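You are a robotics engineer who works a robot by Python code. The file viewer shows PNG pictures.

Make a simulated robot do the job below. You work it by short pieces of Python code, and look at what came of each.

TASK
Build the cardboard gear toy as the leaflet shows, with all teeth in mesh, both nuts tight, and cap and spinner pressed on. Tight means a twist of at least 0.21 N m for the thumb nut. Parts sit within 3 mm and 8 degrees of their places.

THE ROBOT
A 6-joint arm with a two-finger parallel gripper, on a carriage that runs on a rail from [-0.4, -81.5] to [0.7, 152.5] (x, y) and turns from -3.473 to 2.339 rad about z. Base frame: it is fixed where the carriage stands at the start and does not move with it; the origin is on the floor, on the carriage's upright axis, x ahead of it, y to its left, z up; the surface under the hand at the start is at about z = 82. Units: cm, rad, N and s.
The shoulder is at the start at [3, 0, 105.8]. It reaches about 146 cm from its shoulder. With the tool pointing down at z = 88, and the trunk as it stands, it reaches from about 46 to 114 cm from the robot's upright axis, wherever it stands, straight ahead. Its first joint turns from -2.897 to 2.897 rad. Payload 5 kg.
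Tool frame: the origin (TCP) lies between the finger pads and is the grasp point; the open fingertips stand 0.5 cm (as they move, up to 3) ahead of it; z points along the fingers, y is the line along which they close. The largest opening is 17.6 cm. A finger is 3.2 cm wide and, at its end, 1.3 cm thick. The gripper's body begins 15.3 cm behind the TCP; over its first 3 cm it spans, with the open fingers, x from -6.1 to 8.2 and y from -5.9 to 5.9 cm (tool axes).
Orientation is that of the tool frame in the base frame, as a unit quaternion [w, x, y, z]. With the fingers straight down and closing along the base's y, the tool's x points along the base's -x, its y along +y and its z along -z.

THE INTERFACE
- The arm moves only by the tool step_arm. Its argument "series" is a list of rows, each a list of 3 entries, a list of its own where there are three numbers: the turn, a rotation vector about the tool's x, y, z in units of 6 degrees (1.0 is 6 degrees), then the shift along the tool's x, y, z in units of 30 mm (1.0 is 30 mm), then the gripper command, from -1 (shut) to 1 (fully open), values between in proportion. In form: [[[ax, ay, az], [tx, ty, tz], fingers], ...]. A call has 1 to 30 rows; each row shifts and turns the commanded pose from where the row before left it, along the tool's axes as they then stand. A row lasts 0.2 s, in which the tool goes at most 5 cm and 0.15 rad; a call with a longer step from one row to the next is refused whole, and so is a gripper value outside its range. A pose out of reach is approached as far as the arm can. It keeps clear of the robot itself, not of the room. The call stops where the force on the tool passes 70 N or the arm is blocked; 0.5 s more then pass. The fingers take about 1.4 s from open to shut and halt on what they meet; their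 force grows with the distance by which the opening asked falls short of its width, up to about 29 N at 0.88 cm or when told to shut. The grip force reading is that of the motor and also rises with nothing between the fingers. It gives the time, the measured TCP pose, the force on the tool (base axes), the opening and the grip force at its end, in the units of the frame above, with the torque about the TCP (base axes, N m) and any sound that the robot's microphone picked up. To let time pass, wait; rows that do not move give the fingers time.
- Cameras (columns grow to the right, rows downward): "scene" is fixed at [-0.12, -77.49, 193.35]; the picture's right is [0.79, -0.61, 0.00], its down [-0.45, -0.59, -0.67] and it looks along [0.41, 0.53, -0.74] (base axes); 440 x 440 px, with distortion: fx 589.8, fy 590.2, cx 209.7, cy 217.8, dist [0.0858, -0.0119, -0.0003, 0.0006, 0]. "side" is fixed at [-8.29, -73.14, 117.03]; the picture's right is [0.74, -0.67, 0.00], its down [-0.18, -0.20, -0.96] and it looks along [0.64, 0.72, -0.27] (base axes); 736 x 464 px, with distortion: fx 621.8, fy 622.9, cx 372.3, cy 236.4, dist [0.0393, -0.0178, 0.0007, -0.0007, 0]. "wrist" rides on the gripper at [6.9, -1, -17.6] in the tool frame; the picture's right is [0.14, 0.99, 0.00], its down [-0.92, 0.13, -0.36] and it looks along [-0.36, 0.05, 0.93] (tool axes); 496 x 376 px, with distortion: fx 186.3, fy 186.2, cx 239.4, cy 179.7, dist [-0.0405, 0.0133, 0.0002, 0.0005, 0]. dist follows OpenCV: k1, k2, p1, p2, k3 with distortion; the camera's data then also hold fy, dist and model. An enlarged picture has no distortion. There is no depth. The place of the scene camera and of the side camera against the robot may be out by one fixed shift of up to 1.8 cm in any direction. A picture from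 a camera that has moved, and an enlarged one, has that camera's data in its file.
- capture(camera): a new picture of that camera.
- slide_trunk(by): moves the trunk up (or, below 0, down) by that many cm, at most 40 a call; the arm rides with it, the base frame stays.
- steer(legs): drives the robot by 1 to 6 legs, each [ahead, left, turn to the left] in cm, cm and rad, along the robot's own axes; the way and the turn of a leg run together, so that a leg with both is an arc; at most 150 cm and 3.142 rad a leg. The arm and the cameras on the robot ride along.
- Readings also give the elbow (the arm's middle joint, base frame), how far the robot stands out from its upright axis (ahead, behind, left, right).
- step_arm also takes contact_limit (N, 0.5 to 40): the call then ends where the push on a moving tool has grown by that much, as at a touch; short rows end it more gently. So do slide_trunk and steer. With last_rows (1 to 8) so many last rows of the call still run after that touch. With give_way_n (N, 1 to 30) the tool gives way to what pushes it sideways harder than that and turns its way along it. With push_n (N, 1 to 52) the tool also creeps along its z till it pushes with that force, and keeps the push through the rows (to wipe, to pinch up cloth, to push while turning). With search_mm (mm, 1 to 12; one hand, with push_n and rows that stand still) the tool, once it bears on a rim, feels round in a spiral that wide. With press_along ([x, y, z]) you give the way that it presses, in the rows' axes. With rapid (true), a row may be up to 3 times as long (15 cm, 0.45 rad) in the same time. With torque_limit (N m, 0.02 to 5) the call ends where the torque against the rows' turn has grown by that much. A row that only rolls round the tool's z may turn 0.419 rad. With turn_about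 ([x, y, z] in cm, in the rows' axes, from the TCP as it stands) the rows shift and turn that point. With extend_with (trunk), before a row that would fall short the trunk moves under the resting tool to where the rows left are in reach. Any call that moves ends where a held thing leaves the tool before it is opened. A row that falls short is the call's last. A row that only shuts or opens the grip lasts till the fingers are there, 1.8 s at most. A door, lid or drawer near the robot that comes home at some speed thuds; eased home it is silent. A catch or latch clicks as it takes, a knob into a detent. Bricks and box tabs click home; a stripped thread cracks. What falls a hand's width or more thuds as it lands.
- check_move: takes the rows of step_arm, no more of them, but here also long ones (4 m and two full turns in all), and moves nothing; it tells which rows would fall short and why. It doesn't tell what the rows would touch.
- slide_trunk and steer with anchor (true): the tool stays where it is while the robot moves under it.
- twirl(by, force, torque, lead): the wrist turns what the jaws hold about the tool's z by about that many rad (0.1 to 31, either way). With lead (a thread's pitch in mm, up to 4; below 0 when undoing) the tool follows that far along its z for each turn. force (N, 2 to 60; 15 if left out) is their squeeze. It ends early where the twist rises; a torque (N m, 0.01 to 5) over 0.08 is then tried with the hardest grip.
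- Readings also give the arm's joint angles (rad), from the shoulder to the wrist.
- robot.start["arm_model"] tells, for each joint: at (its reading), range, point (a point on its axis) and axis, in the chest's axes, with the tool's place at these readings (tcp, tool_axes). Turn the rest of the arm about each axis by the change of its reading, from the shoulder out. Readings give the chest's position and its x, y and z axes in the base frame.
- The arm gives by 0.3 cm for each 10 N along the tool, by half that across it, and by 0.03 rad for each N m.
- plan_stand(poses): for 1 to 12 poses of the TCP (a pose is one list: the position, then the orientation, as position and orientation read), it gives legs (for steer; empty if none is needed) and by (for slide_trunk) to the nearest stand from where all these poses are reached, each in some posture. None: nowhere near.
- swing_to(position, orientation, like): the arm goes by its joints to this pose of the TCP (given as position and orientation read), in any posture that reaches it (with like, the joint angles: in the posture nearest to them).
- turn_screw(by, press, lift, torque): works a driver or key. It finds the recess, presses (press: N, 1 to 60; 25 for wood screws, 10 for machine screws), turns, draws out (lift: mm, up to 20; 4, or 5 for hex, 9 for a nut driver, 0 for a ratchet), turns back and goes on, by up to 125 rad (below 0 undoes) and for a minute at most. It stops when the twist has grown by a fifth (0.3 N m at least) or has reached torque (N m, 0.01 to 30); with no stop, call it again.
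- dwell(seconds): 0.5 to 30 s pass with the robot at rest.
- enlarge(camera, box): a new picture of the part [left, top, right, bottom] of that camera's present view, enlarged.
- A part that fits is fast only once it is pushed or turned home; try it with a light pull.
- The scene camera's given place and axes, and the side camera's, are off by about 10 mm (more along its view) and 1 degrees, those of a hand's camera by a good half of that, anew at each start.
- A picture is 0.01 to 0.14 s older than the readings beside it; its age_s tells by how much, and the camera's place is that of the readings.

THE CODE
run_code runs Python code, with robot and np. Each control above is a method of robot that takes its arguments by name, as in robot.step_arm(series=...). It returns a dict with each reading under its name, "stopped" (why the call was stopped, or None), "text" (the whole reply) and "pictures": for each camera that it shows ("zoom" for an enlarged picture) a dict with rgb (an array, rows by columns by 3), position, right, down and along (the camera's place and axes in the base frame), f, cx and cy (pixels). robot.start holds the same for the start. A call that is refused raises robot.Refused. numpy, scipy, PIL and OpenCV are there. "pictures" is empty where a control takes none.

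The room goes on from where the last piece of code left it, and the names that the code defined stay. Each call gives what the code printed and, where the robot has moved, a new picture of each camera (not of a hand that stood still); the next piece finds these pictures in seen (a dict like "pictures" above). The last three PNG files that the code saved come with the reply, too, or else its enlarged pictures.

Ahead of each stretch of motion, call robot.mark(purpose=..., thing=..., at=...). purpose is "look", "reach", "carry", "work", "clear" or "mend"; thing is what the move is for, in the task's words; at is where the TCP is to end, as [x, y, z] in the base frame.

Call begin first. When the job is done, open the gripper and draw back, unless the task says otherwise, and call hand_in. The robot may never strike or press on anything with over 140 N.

Request:
begin()

```text
The code runs in /workdir/runs/start0.
t: 0.0
position: [73.92, 9.4, 116.24]
orientation: [-0.001, 0.001, 1.0, 0.0]
force: [0.7, -0.8, -0.7]
wrist_torque: [0.02, 0.03, 0.0]
opening: 17.61
finger_force: 0.0
joint angles: [-0.131, 0.356, 0.0, 1.644, 0.0, 1.141, 0.131]
elbow: [29.62, 3.72, 165.06]
trunk travel left (down, up): [-2.5, 32.5]
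robot x, y, heading: [0.02, 0.33, 0.002]
stands out: [80.0, 24.7, 175.6, 104.5]
chest position: [0.0, 0.01, 105.74]
chest axes: [[1.0, 0.0, 0.0], [0.0, 1.0, 0.0], [0.0, 0.0, 1.0]]
at 0 s; pictures: scene, wrist, side
```

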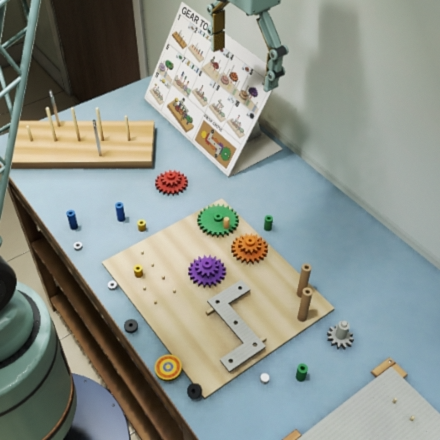

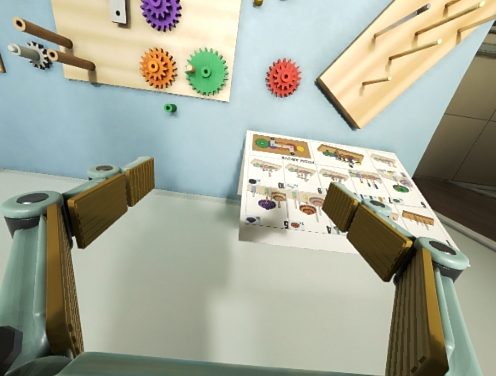

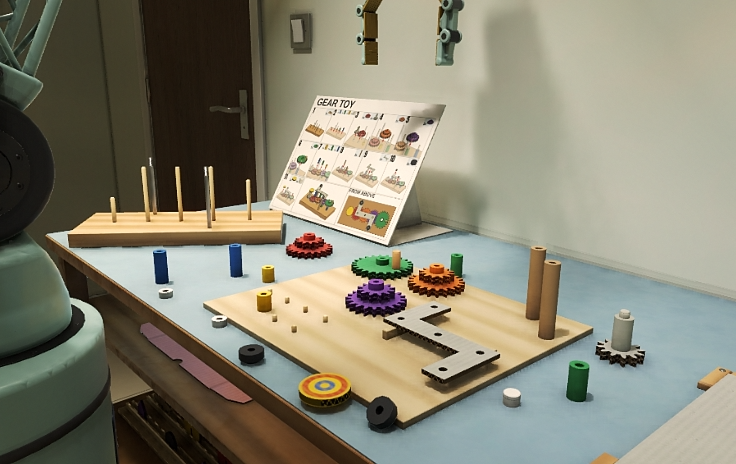

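```python
from PIL import Image
import cv2
print(robot.start.keys())
print(robot.start['arm_model'])
for k,v in robot.start['pictures'].items():
    print(k,{a:b for a,b in v.items() if a!='rgb'})
r=robot.enlarge(camera='side',box=[270,90,450,250])
print(r['text'])
z=r['pictures']['zoom']; print(z['rgb'].shape,{a:b for a,b in z.items() if a!='rgb'})
Image.fromarray(z['rgb']).save('a.png')
r=robot.enlarge(camera='scene',box=[140,0,285,180])
Image.fromarray(r['pictures']['zoom']['rgb']).save('b.png')
r=robot.enlarge(camera='wrist',box=[230,120,430,260])
Image.fromarray(r['pictures']['zoom']['rgb']).save('c.png')
```

```text
dict_keys(['stopped', 'text', 't', 'position', 'orientation', 'force', 'wrist_torque', 'opening', 'finger_force', 'joint angles', 'elbow', 'trunk travel left (down, up)', 'robot x, y, heading', 'stands out', 'chest position', 'chest axes', 'pictures', 'arm_model'])
{'at': [-0.13142, 0.35657, 0.0, 1.64358, -0.00017, 1.14145, 0.1316], 'range': [[-2.86234, 2.86234], [-1.46608, 2.05949], [0.0, 0.0], [0.03491, 2.56563], [-2.86234, 2.86234], [-2.00713, 2.00713], [-3.00197, 3.00197]], 'point': [[3.0, 0.0, -17.8], [3.0, 0.0, 0.0], [9.75, 0.89, 18.26], [29.66, 3.53, 59.3], [45.09, 5.57, 57.13], [73.92, 9.38, 43.81], [73.92, 9.38, 36.81]], 'axis': [[0.0, 0.0, -1.0], [-0.1311, 0.9914, 0.0], [0.0, 0.0, 0.0], [-0.1311, 0.9914, 0.0], [0.9014, 0.1192, -0.4163], [-0.1312, 0.9914, -0.0001], [0.0, -0.0001, -1.0]], 'slides': [False, False, False, False, False, False, False], 'tcp': [73.92, 9.38, 10.51], 'tool_axes': [[-1.0, 0.0, 0.0], [0.0, 1.0, -0.0001], [0.0, -0.0001, -1.0]]}
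scene {'position': array([-1.2000e-01, -7.7490e+01,  1.9335e+02]), 'right': array([ 0.7947, -0.607 ,  0.    ]), 'down': array([-0.4501, -0.5894, -0.6708]), 'along': array([ 0.4072,  0.5331, -0.7416]), 'f': 589.8, 'cx': 209.7, 'cy': 217.8, 'fy': 590.2, 'dist': array([ 0.0858, -0.0119, -0.0003,  0.0006,  0.    ]), 'model': 'radial', 'age_s': 0.067}
wrist {'position': array([ 66.89,   8.39, 133.93]), 'right': array([-0.1365,  0.9906, -0.0011]), 'down': array([0.9234, 0.1276, 0.362 ]), 'along': array([ 0.3588,  0.0484, -0.9321]), 'f': 186.3, 'cx': 239.4, 'cy': 179.7, 'fy': 186.2, 'dist': array([-0.0405,  0.0133,  0.0002,  0.0005,  0.    ]), 'model': 'radial', 'age_s': 0.028}
side {'position': array([ -8.29, -73.14, 117.03]), 'right': array([ 0.7433, -0.669 ,  0.    ]), 'down': array([-0.1801, -0.2001, -0.9631]), 'along': array([ 0.6443,  0.7159, -0.2692]), 'f': 621.8, 'cx': 372.3, 'cy': 236.4, 'fy': 622.9, 'dist': array([ 0.0393, -0.0178,  0.0007, -0.0007,  0.    ]), 'model': 'radial', 'age_s': 0.097}
2.89 times; it has an f, cx and cy of its own
(461, 736, 3) {'position': array([ -8.29, -73.14, 117.03]), 'right': array([ 0.7433, -0.669 ,  0.    ]), 'down': array([-0.1801, -0.2001, -0.9631]), 'along': array([ 0.6443,  0.7159, -0.2692]), 'f': 1797.0, 'cx': 403.3, 'cy': 421.5, 'age_s': 0.097}
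at 0 s; pictures: a.png, b.png, c.png
```

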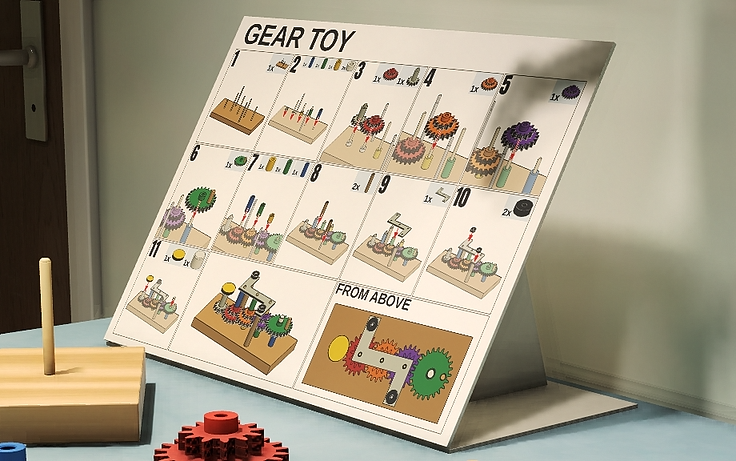

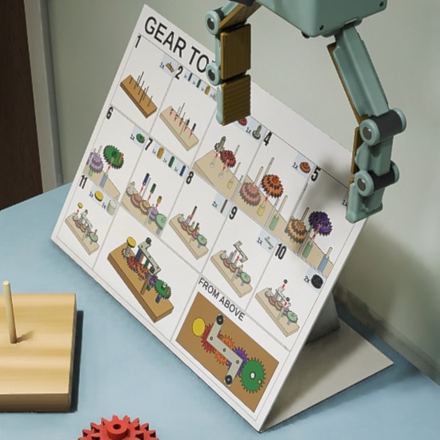

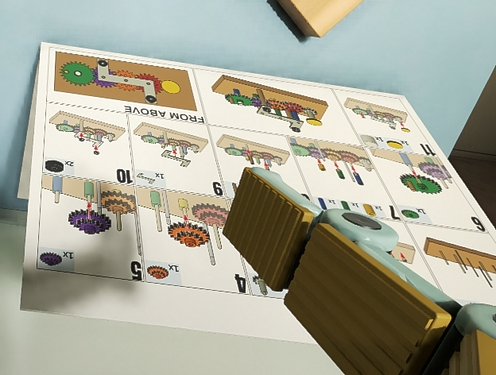

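```python
def zoom(cam,box,name=None,up=1):
    r=robot.enlarge(camera=cam,box=[int(b) for b in box])
    z=r['pictures']['zoom']
    if name:
        im=Image.fromarray(z['rgb'])
        if up!=1: im=im.resize((int(im.width*up),int(im.height*up)),Image.LANCZOS)
        im.save(name)
    return z
zoom('side',[295,100,385,157],'a.png',1.6)
zoom('side',[355,105,445,162],'b.png',1.6)
zoom('side',[280,137,370,194],'c.png',1.6)
```

```text
at 0 s; pictures: a.png, b.png, c.png
```

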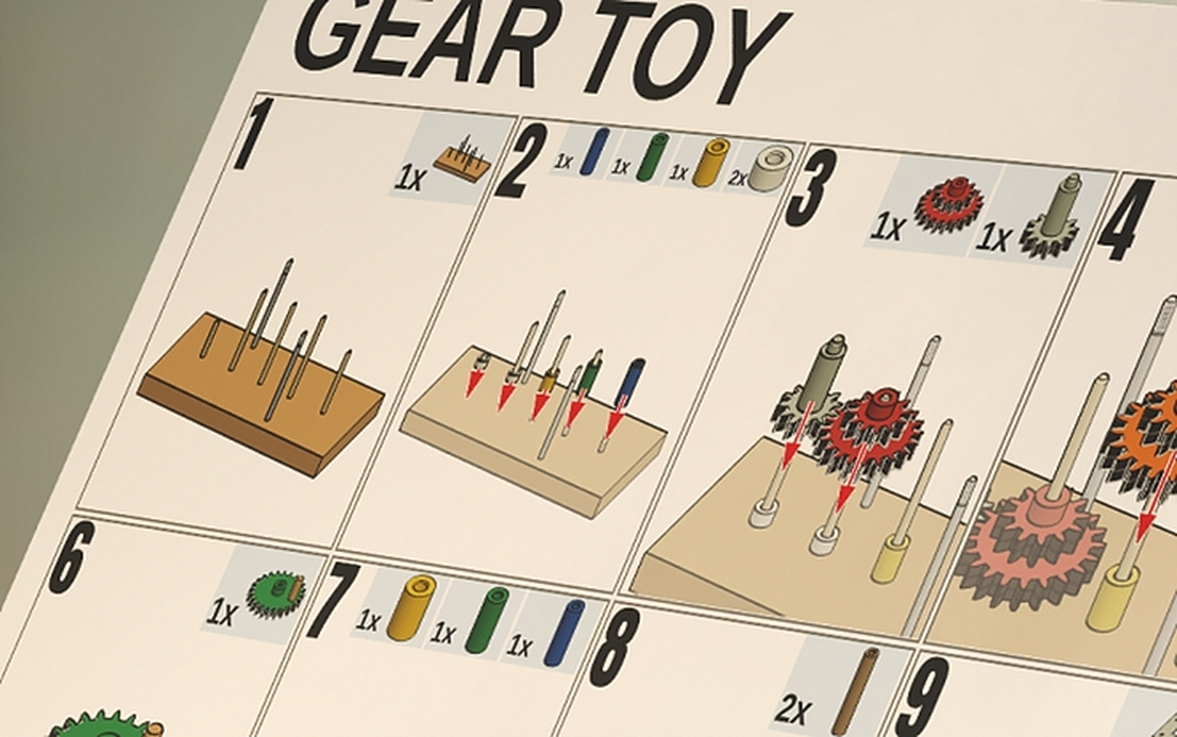

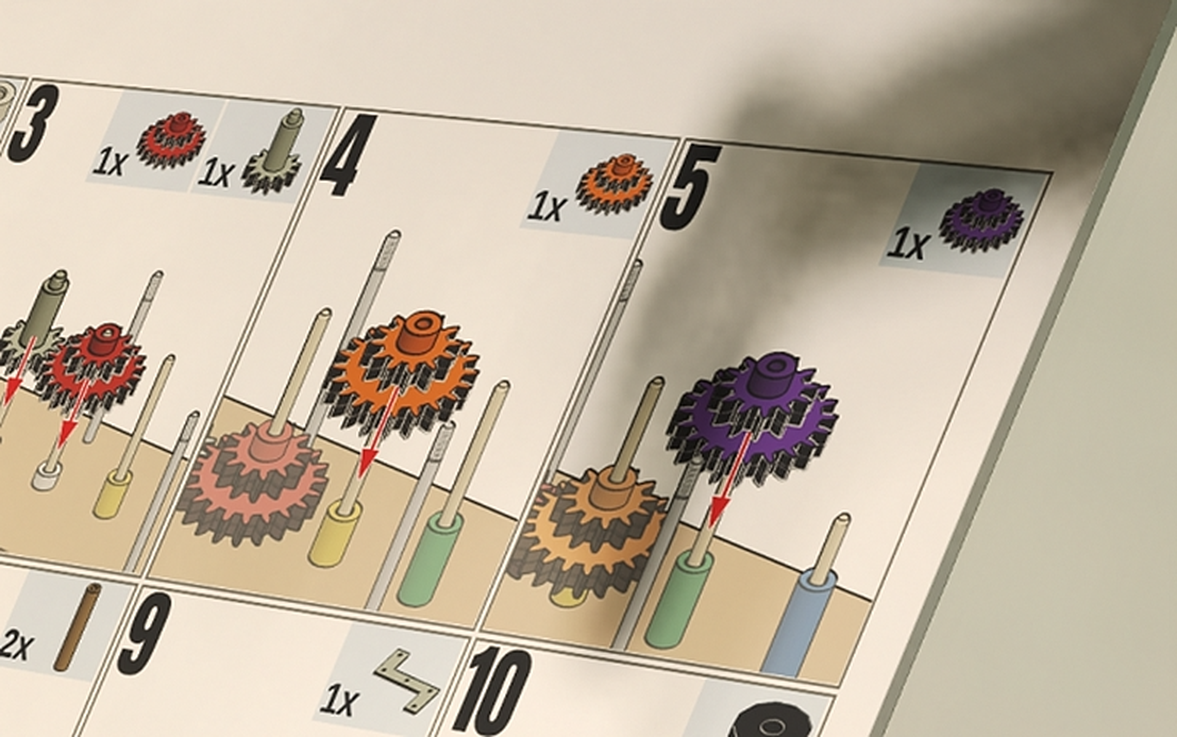

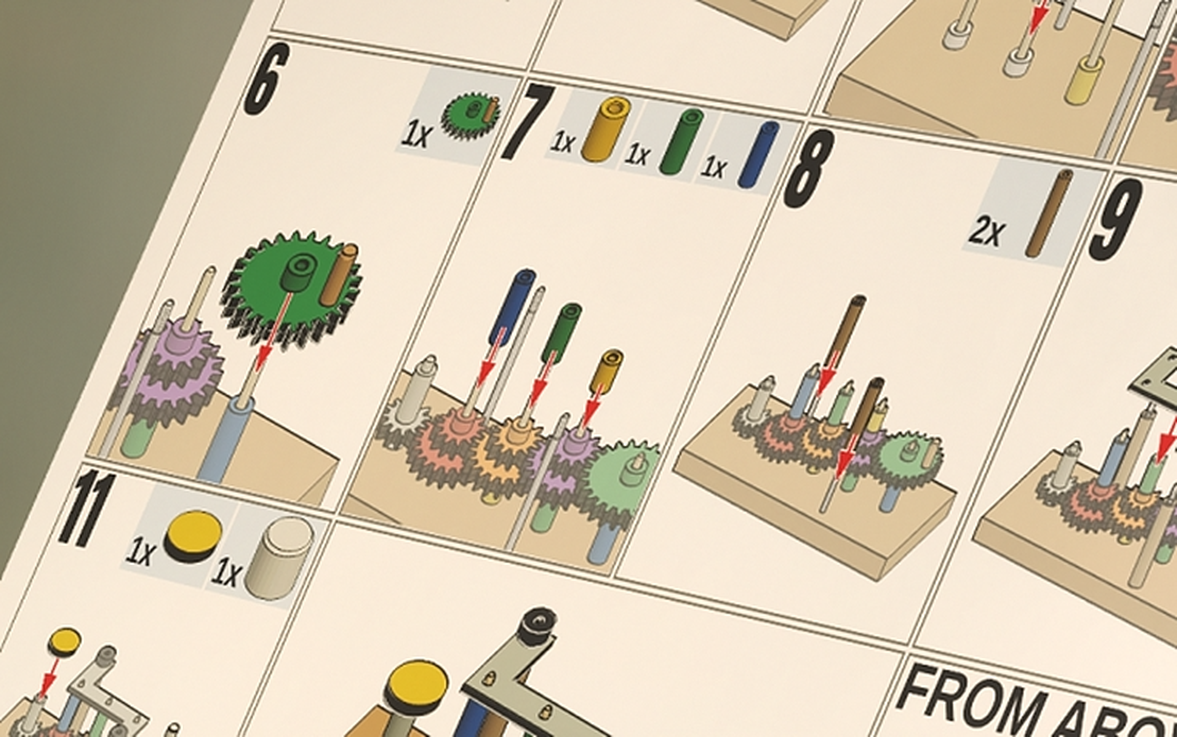

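```python
zoom('side',[340,145,430,202],'a.png',1.6)
zoom('side',[270,170,360,227],'b.png',1.6)
zoom('side',[325,183,415,240],'c.png',1.6)
```

```text
at 0 s; pictures: a.png, b.png, c.png
```

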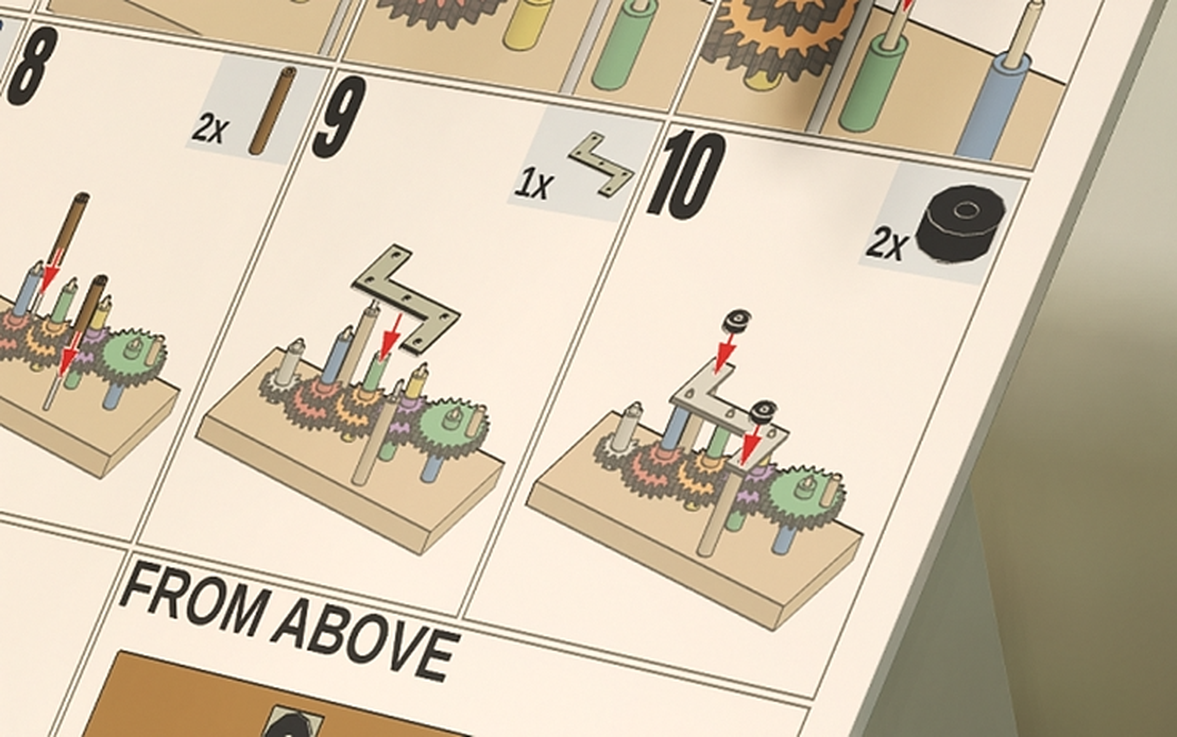

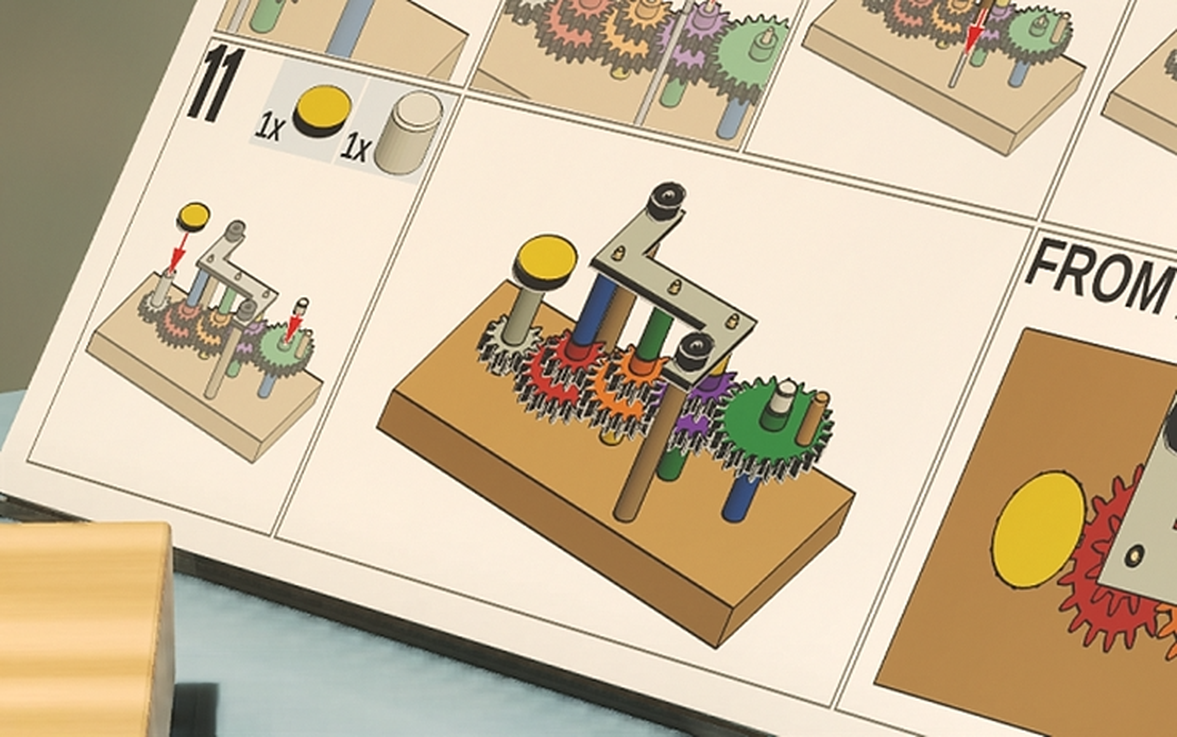

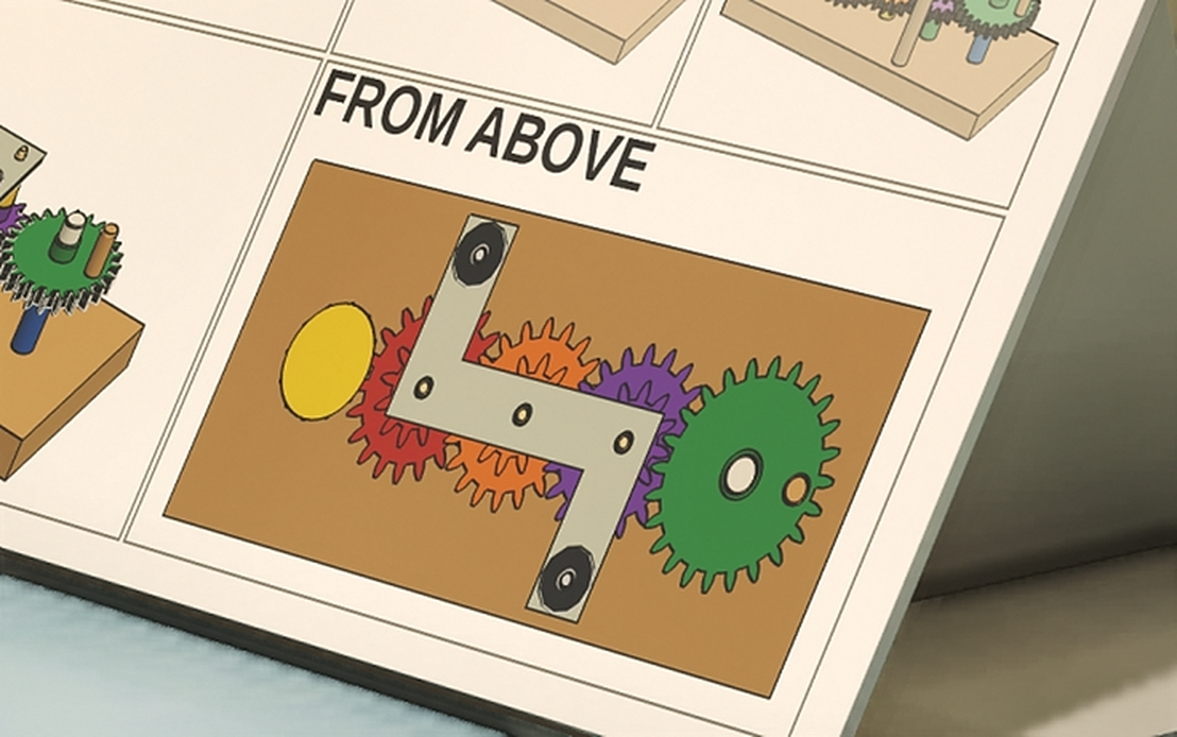

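```python
zoom('side',[60,130,300,281],'a.png',1.6)
zoom('side',[140,220,380,371],'b.png',1.6)
zoom('side',[330,225,570,376],'c.png',1.6)
```

```text
at 0 s; pictures: a.png, b.png, c.png
```

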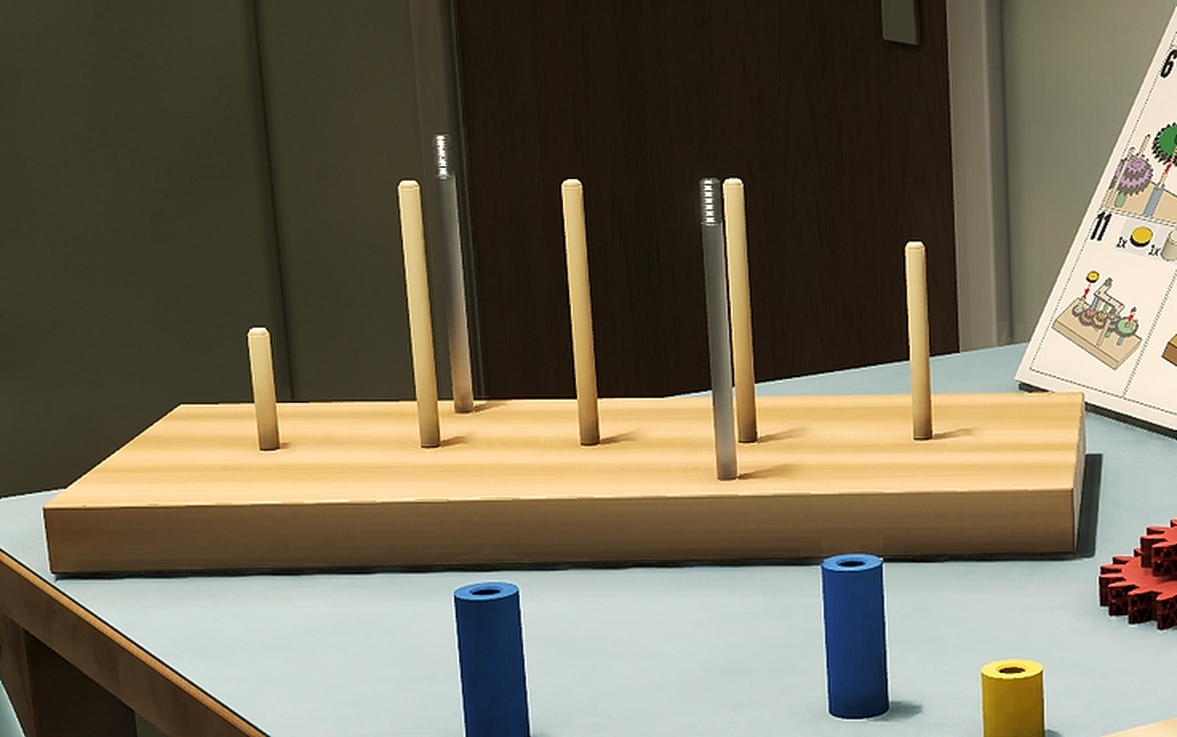

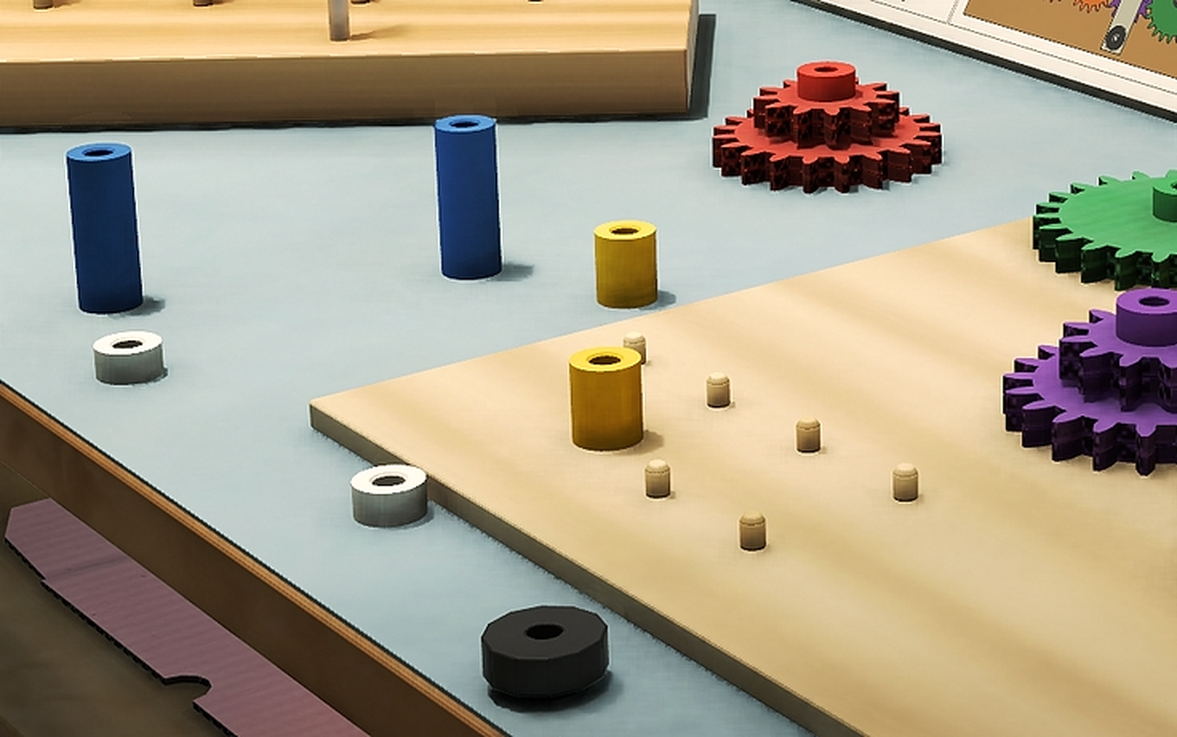

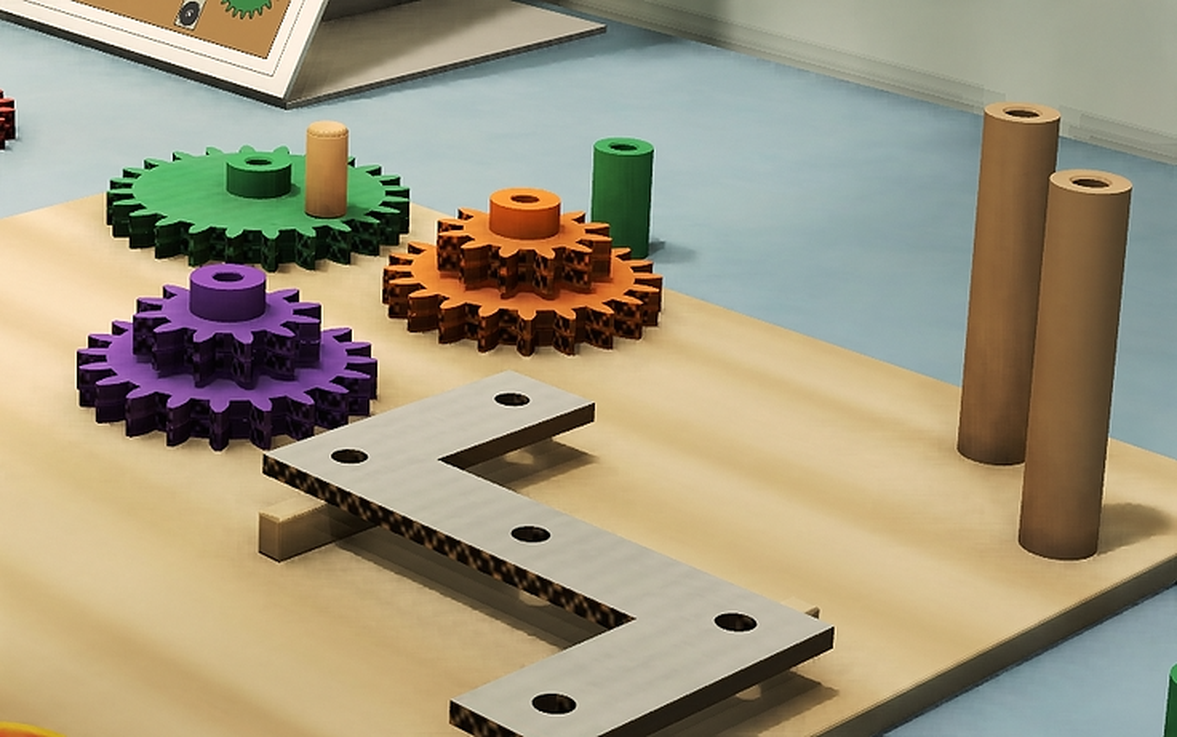

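```python
zoom('side',[220,320,440,458],'a.png',1.6)
zoom('side',[470,280,690,418],'b.png',1.6)
zoom('scene',[0,60,180,240],'c.png',2)
```

```text
at 0 s; pictures: a.png, b.png, c.png
```

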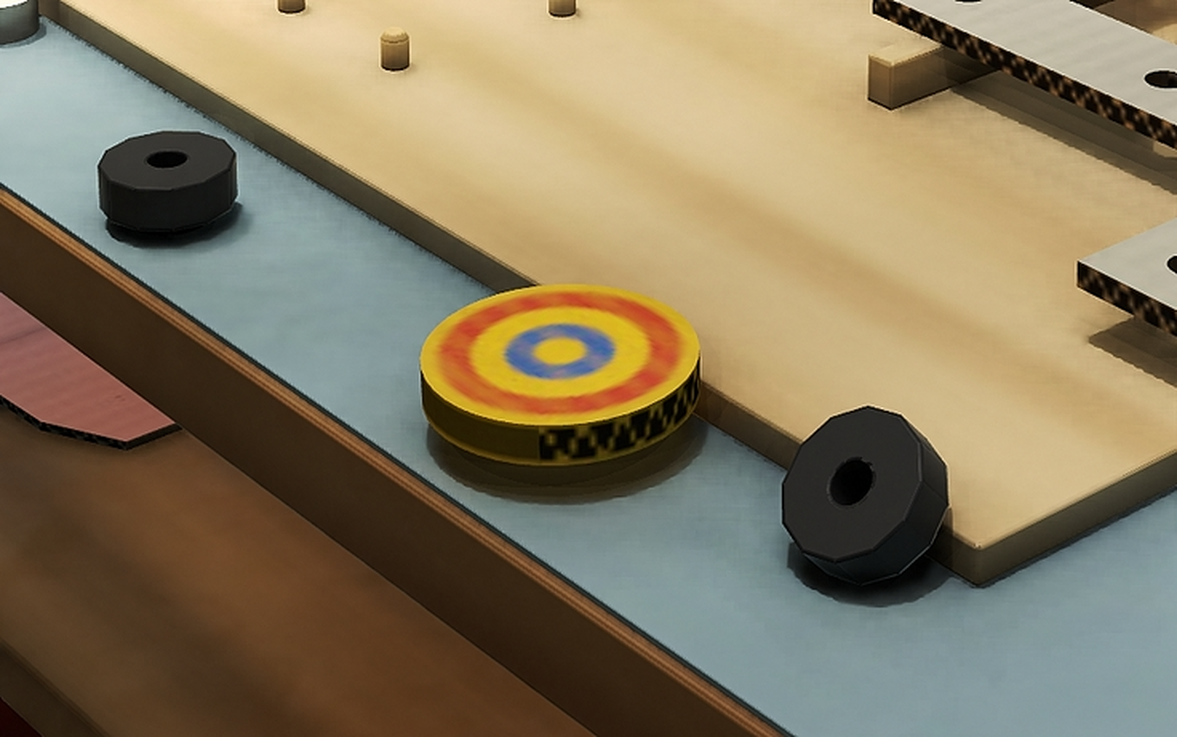

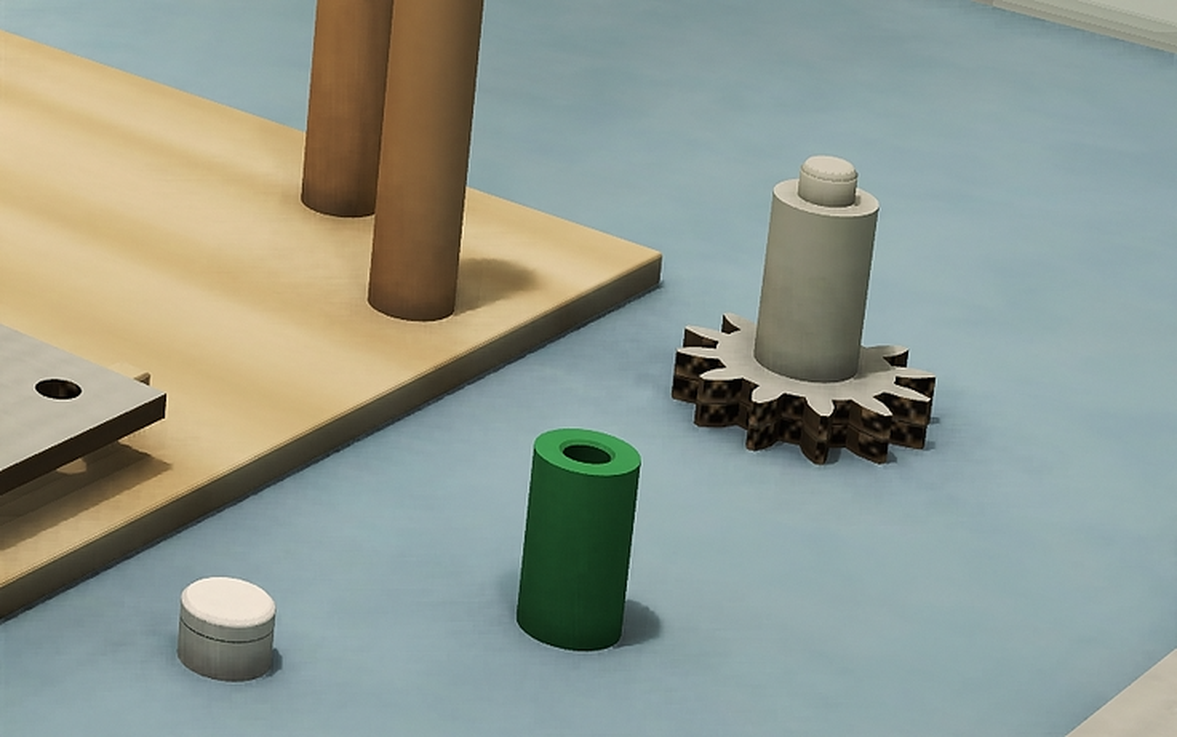

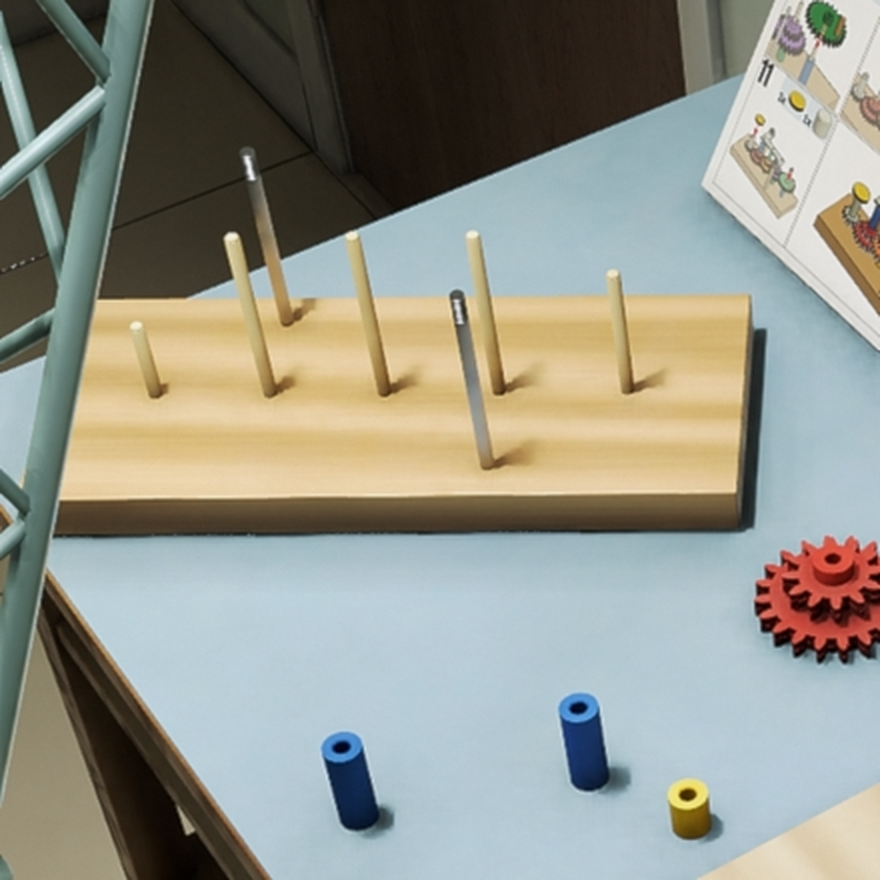

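```python
import time, pickle
from scipy.spatial.transform import Rotation as Rot
from scipy.optimize import least_squares
np.set_printoptions(precision=3,suppress=True,linewidth=150)
SIZE={'scene':(440,440),'side':(736,464),'wrist':(496,376)}
F0={'scene':589.8,'side':621.8,'wrist':186.3}
t0=time.time()
z=zoom('wrist',[0,0,124,94],'a.png',2)
print(time.time()-t0,z['rgb'].shape,{a:b for a,b in z.items() if a!='rgb'})
z=zoom('wrist',[120,0,320,130],'b.png',2)
print(z['rgb'].shape,{a:b for a,b in z.items() if a!='rgb'})
z=zoom('wrist',[300,0,496,140],'c.png',2)
print(z['rgb'].shape,{a:b for a,b in z.items() if a!='rgb'})
z=zoom('wrist',[200,100,240,130])
print(z['rgb'].shape,{a:b for a,b in z.items() if a!='rgb'})
```

```text
0.5955624580383301 (375, 496, 3) {'position': array([ 66.89,   8.39, 133.93]), 'right': array([-0.137,  0.991, -0.001]), 'down': array([0.923, 0.128, 0.362]), 'along': array([ 0.359,  0.048, -0.932]), 'f': 712.4, 'cx': 945.5, 'cy': 710.0, 'age_s': 0.028}
(375, 496, 3) {'position': array([ 66.89,   8.39, 133.93]), 'right': array([-0.137,  0.991, -0.001]), 'down': array([0.923, 0.128, 0.362]), 'along': array([ 0.359,  0.048, -0.932]), 'f': 447.7, 'cx': 296.6, 'cy': 470.7, 'age_s': 0.028}
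(375, 496, 3) {'position': array([ 66.89,   8.39, 133.93]), 'right': array([-0.137,  0.991, -0.001]), 'down': array([0.923, 0.128, 0.362]), 'along': array([ 0.359,  0.048, -0.932]), 'f': 456.8, 'cx': -149.6, 'cy': 463.7, 'age_s': 0.028}
(375, 496, 3) {'position': array([ 66.89,   8.39, 133.93]), 'right': array([-0.137,  0.991, -0.001]), 'down': array([0.923, 0.128, 0.362]), 'along': array([ 0.359,  0.048, -0.932]), 'f': 2283.6, 'cx': 487.8, 'cy': 987.0, 'age_s': 0.028}
at 0 s; pictures: a.png, b.png, c.png
```

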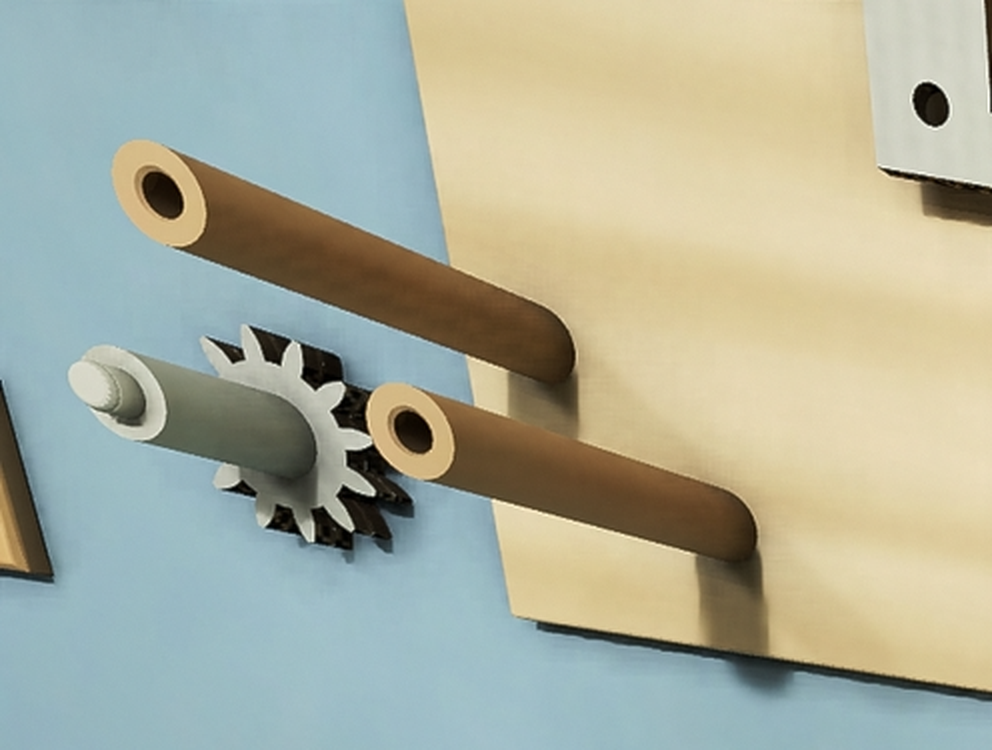

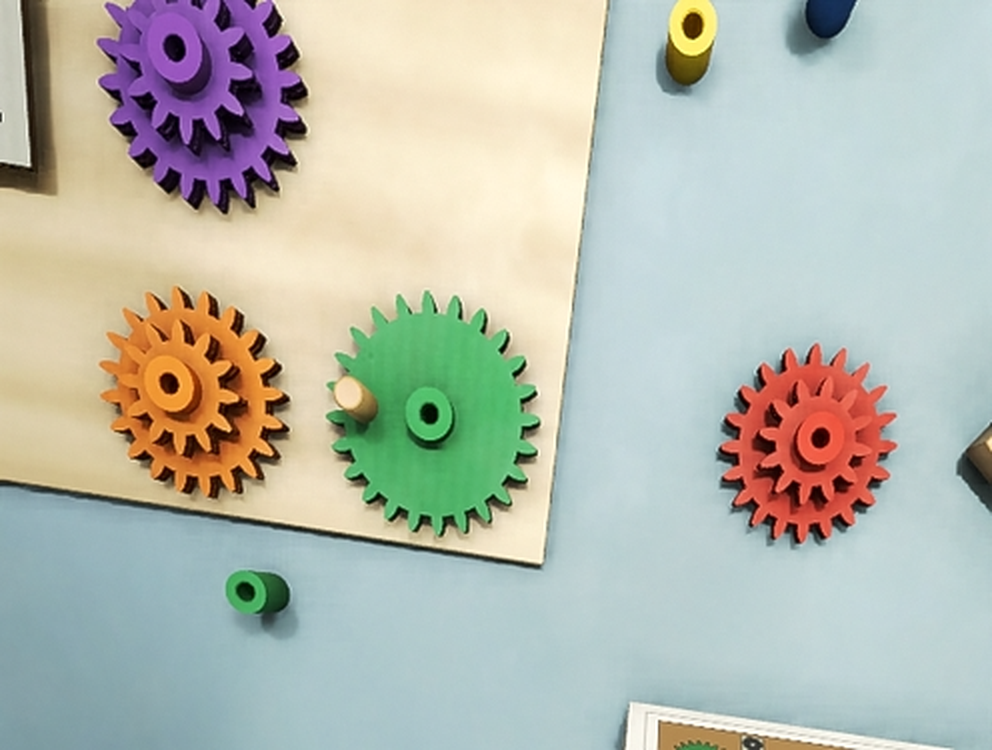

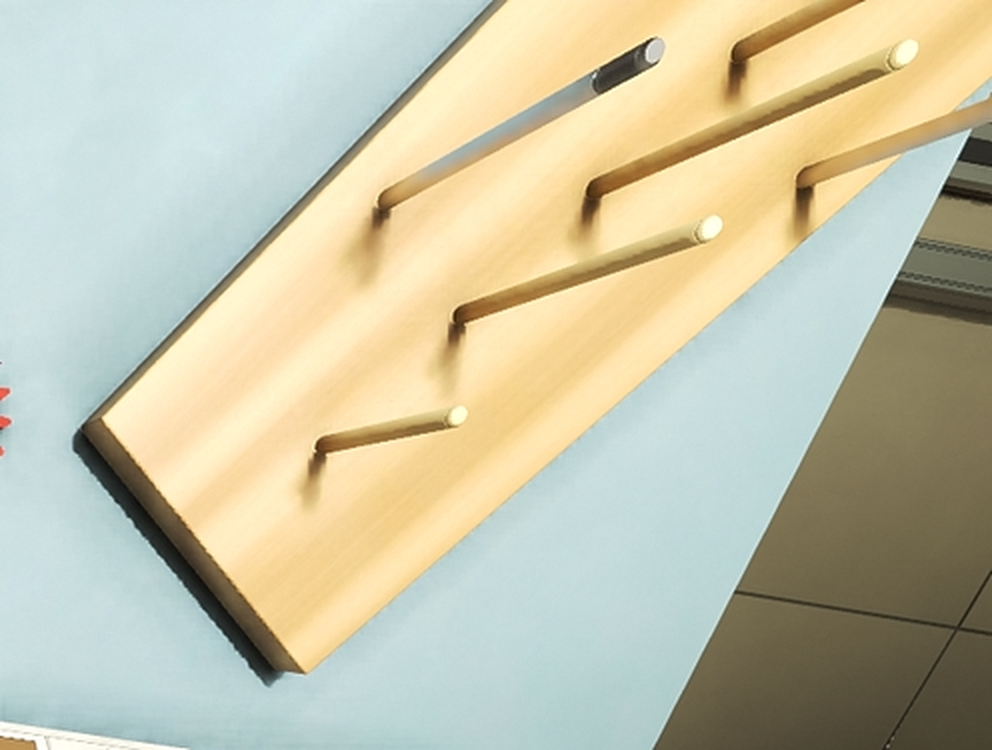

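```python
C0={'scene':(209.7,217.8),'side':(372.3,236.4),'wrist':(239.4,179.7)}
DIST={k:robot.start['pictures'][k]['dist'] for k in C0}
def quat2R(q): return Rot.from_quat([q[1],q[2],q[3],q[0]]).as_matrix()
def R2quat(R):
    q=Rot.from_matrix(R).as_quat(); return np.array([q[3],q[0],q[1],q[2]])
def distort(cam,uv):
    uv=np.asarray(uv,float); k1,k2,p1,p2,k3=DIST[cam]
    x=(uv[...,0]-C0[cam][0])/F0[cam]; y=(uv[...,1]-C0[cam][1])/F0[cam]; r2=x*x+y*y
    s=1+k1*r2+k2*r2*r2
    return np.stack([x*s*F0[cam]+C0[cam][0],y*s*F0[cam]+C0[cam][1]],-1)
class View:
    # canonical (undistorted) pixel coordinates: u=cx0+F0*x/z
    def __init__(s,cam,state):
        s.cam=cam; s.tiles=[]; s.p=np.array(state['position'],float); s.q=np.array(state['orientation'],float); s.R=quat2R(s.q); s.opening=state['opening']; s.state={k:v for k,v in state.items() if k not in('pictures','arm_model')}
    def add(s,box):
        W,H=SIZE[s.cam]
        b=[max(0,box[0]),max(0,box[1]),min(W,box[2]),min(H,box[3])]
        z=robot.enlarge(camera=s.cam,box=[int(round(x)) for x in b])['pictures']['zoom']
        s.tiles.append(z); s.cp=np.array(z['position']); s.cR=np.array([z['right'],z['down'],z['along']]).T
        return z
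    def cover(s,box=None,k=6):
        W,H=SIZE[s.cam]
        if box is None: box=[0,0,W,H]
        box=[max(0,box[0]),max(0,box[1]),min(W,box[2]),min(H,box[3])]
        w,h=W/k,H/k
        nx=max(1,int(np.ceil((box[2]-box[0]-w*.12)/(w*.88)))); ny=max(1,int(np.ceil((box[3]-box[1]-h*.12)/(h*.88))))
        xs=np.linspace(box[0],box[2]-w,nx) if nx>1 else [np.clip((box[0]+box[2]-w)/2,0,W-w)]
        ys=np.linspace(box[1],box[3]-h,ny) if ny>1 else [np.clip((box[1]+box[3]-h)/2,0,H-h)]
        for y in ys:
            for x in xs: s.add([x,y,x+w,y+h])
        return s
    def sample(s,U,V):
        U=np.asarray(U,np.float64);V=np.asarray(V,np.float64); sh=U.shape
        if U.ndim==1: U=U[None];V=V[None]
        out=np.zeros(U.shape+(3,),np.float32); best=np.full(U.shape,-1.0)
        x=(U-C0[s.cam][0])/F0[s.cam]; y=(V-C0[s.cam][1])/F0[s.cam]
        for z in s.tiles:
            h,w=z['rgb'].shape[:2]
            a=x*z['f']+z['cx']; b=y*z['f']+z['cy']
            m=np.minimum(np.minimum(a,w-1-a),np.minimum(b,h-1-b))
            sc=np.where(m>=0,min(z['f']/F0[s.cam],6)*1000+m,-1)
            k=sc>best
            if k.any():
                im=cv2.remap(z['rgb'].astype(np.float32),a.astype(np.float32),b.astype(np.float32),cv2.INTER_CUBIC,borderMode=cv2.BORDER_REPLICATE)
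                out[k]=im[k]; best[k]=sc[k]
        return out.reshape(sh+(3,))
    def crop(s,box,k):
        U,V=np.meshgrid(np.arange(box[0],box[2],1/k),np.arange(box[1],box[3],1/k))
        return np.clip(s.sample(U,V),0,255).astype(np.uint8)
ST=robot.start
t0=time.time()
VS0=View('side',ST).cover([50,0,690,464]); VC0=View('scene',ST).cover(); VW0=View('wrist',ST).cover()
print(time.time()-t0,len(VS0.tiles),len(VC0.tiles),len(VW0.tiles))
def grid(im,box,k,step):
    im=im.copy()
    for u in np.arange(np.ceil(box[0]/step)*step,box[2],step):
        x=int(round((u-box[0])*k)); cv2.line(im,(x,0),(x,8),(255,0,255),1); cv2.putText(im,'%g'%u,(x+2,20),0,0.4,(255,0,255),1)
    for v in np.arange(np.ceil(box[1]/step)*step,box[3],step):
        y=int(round((v-box[1])*k)); cv2.line(im,(0,y),(8,y),(255,0,255),1); cv2.putText(im,'%g'%v,(10,y+4),0,0.4,(255,0,255),1)
    return im
def save(im,n): Image.fromarray(im).save(n)
save(VC0.crop([0,0,440,440],3),'a.png')
save(VW0.crop([-20,-20,520,390],2.5),'b.png')
save(VS0.crop([340,0,490,80],6),'c.png')
```

```text
42.0229058265686 42 49 49
at 0 s; pictures: a.png, b.png, c.png
```

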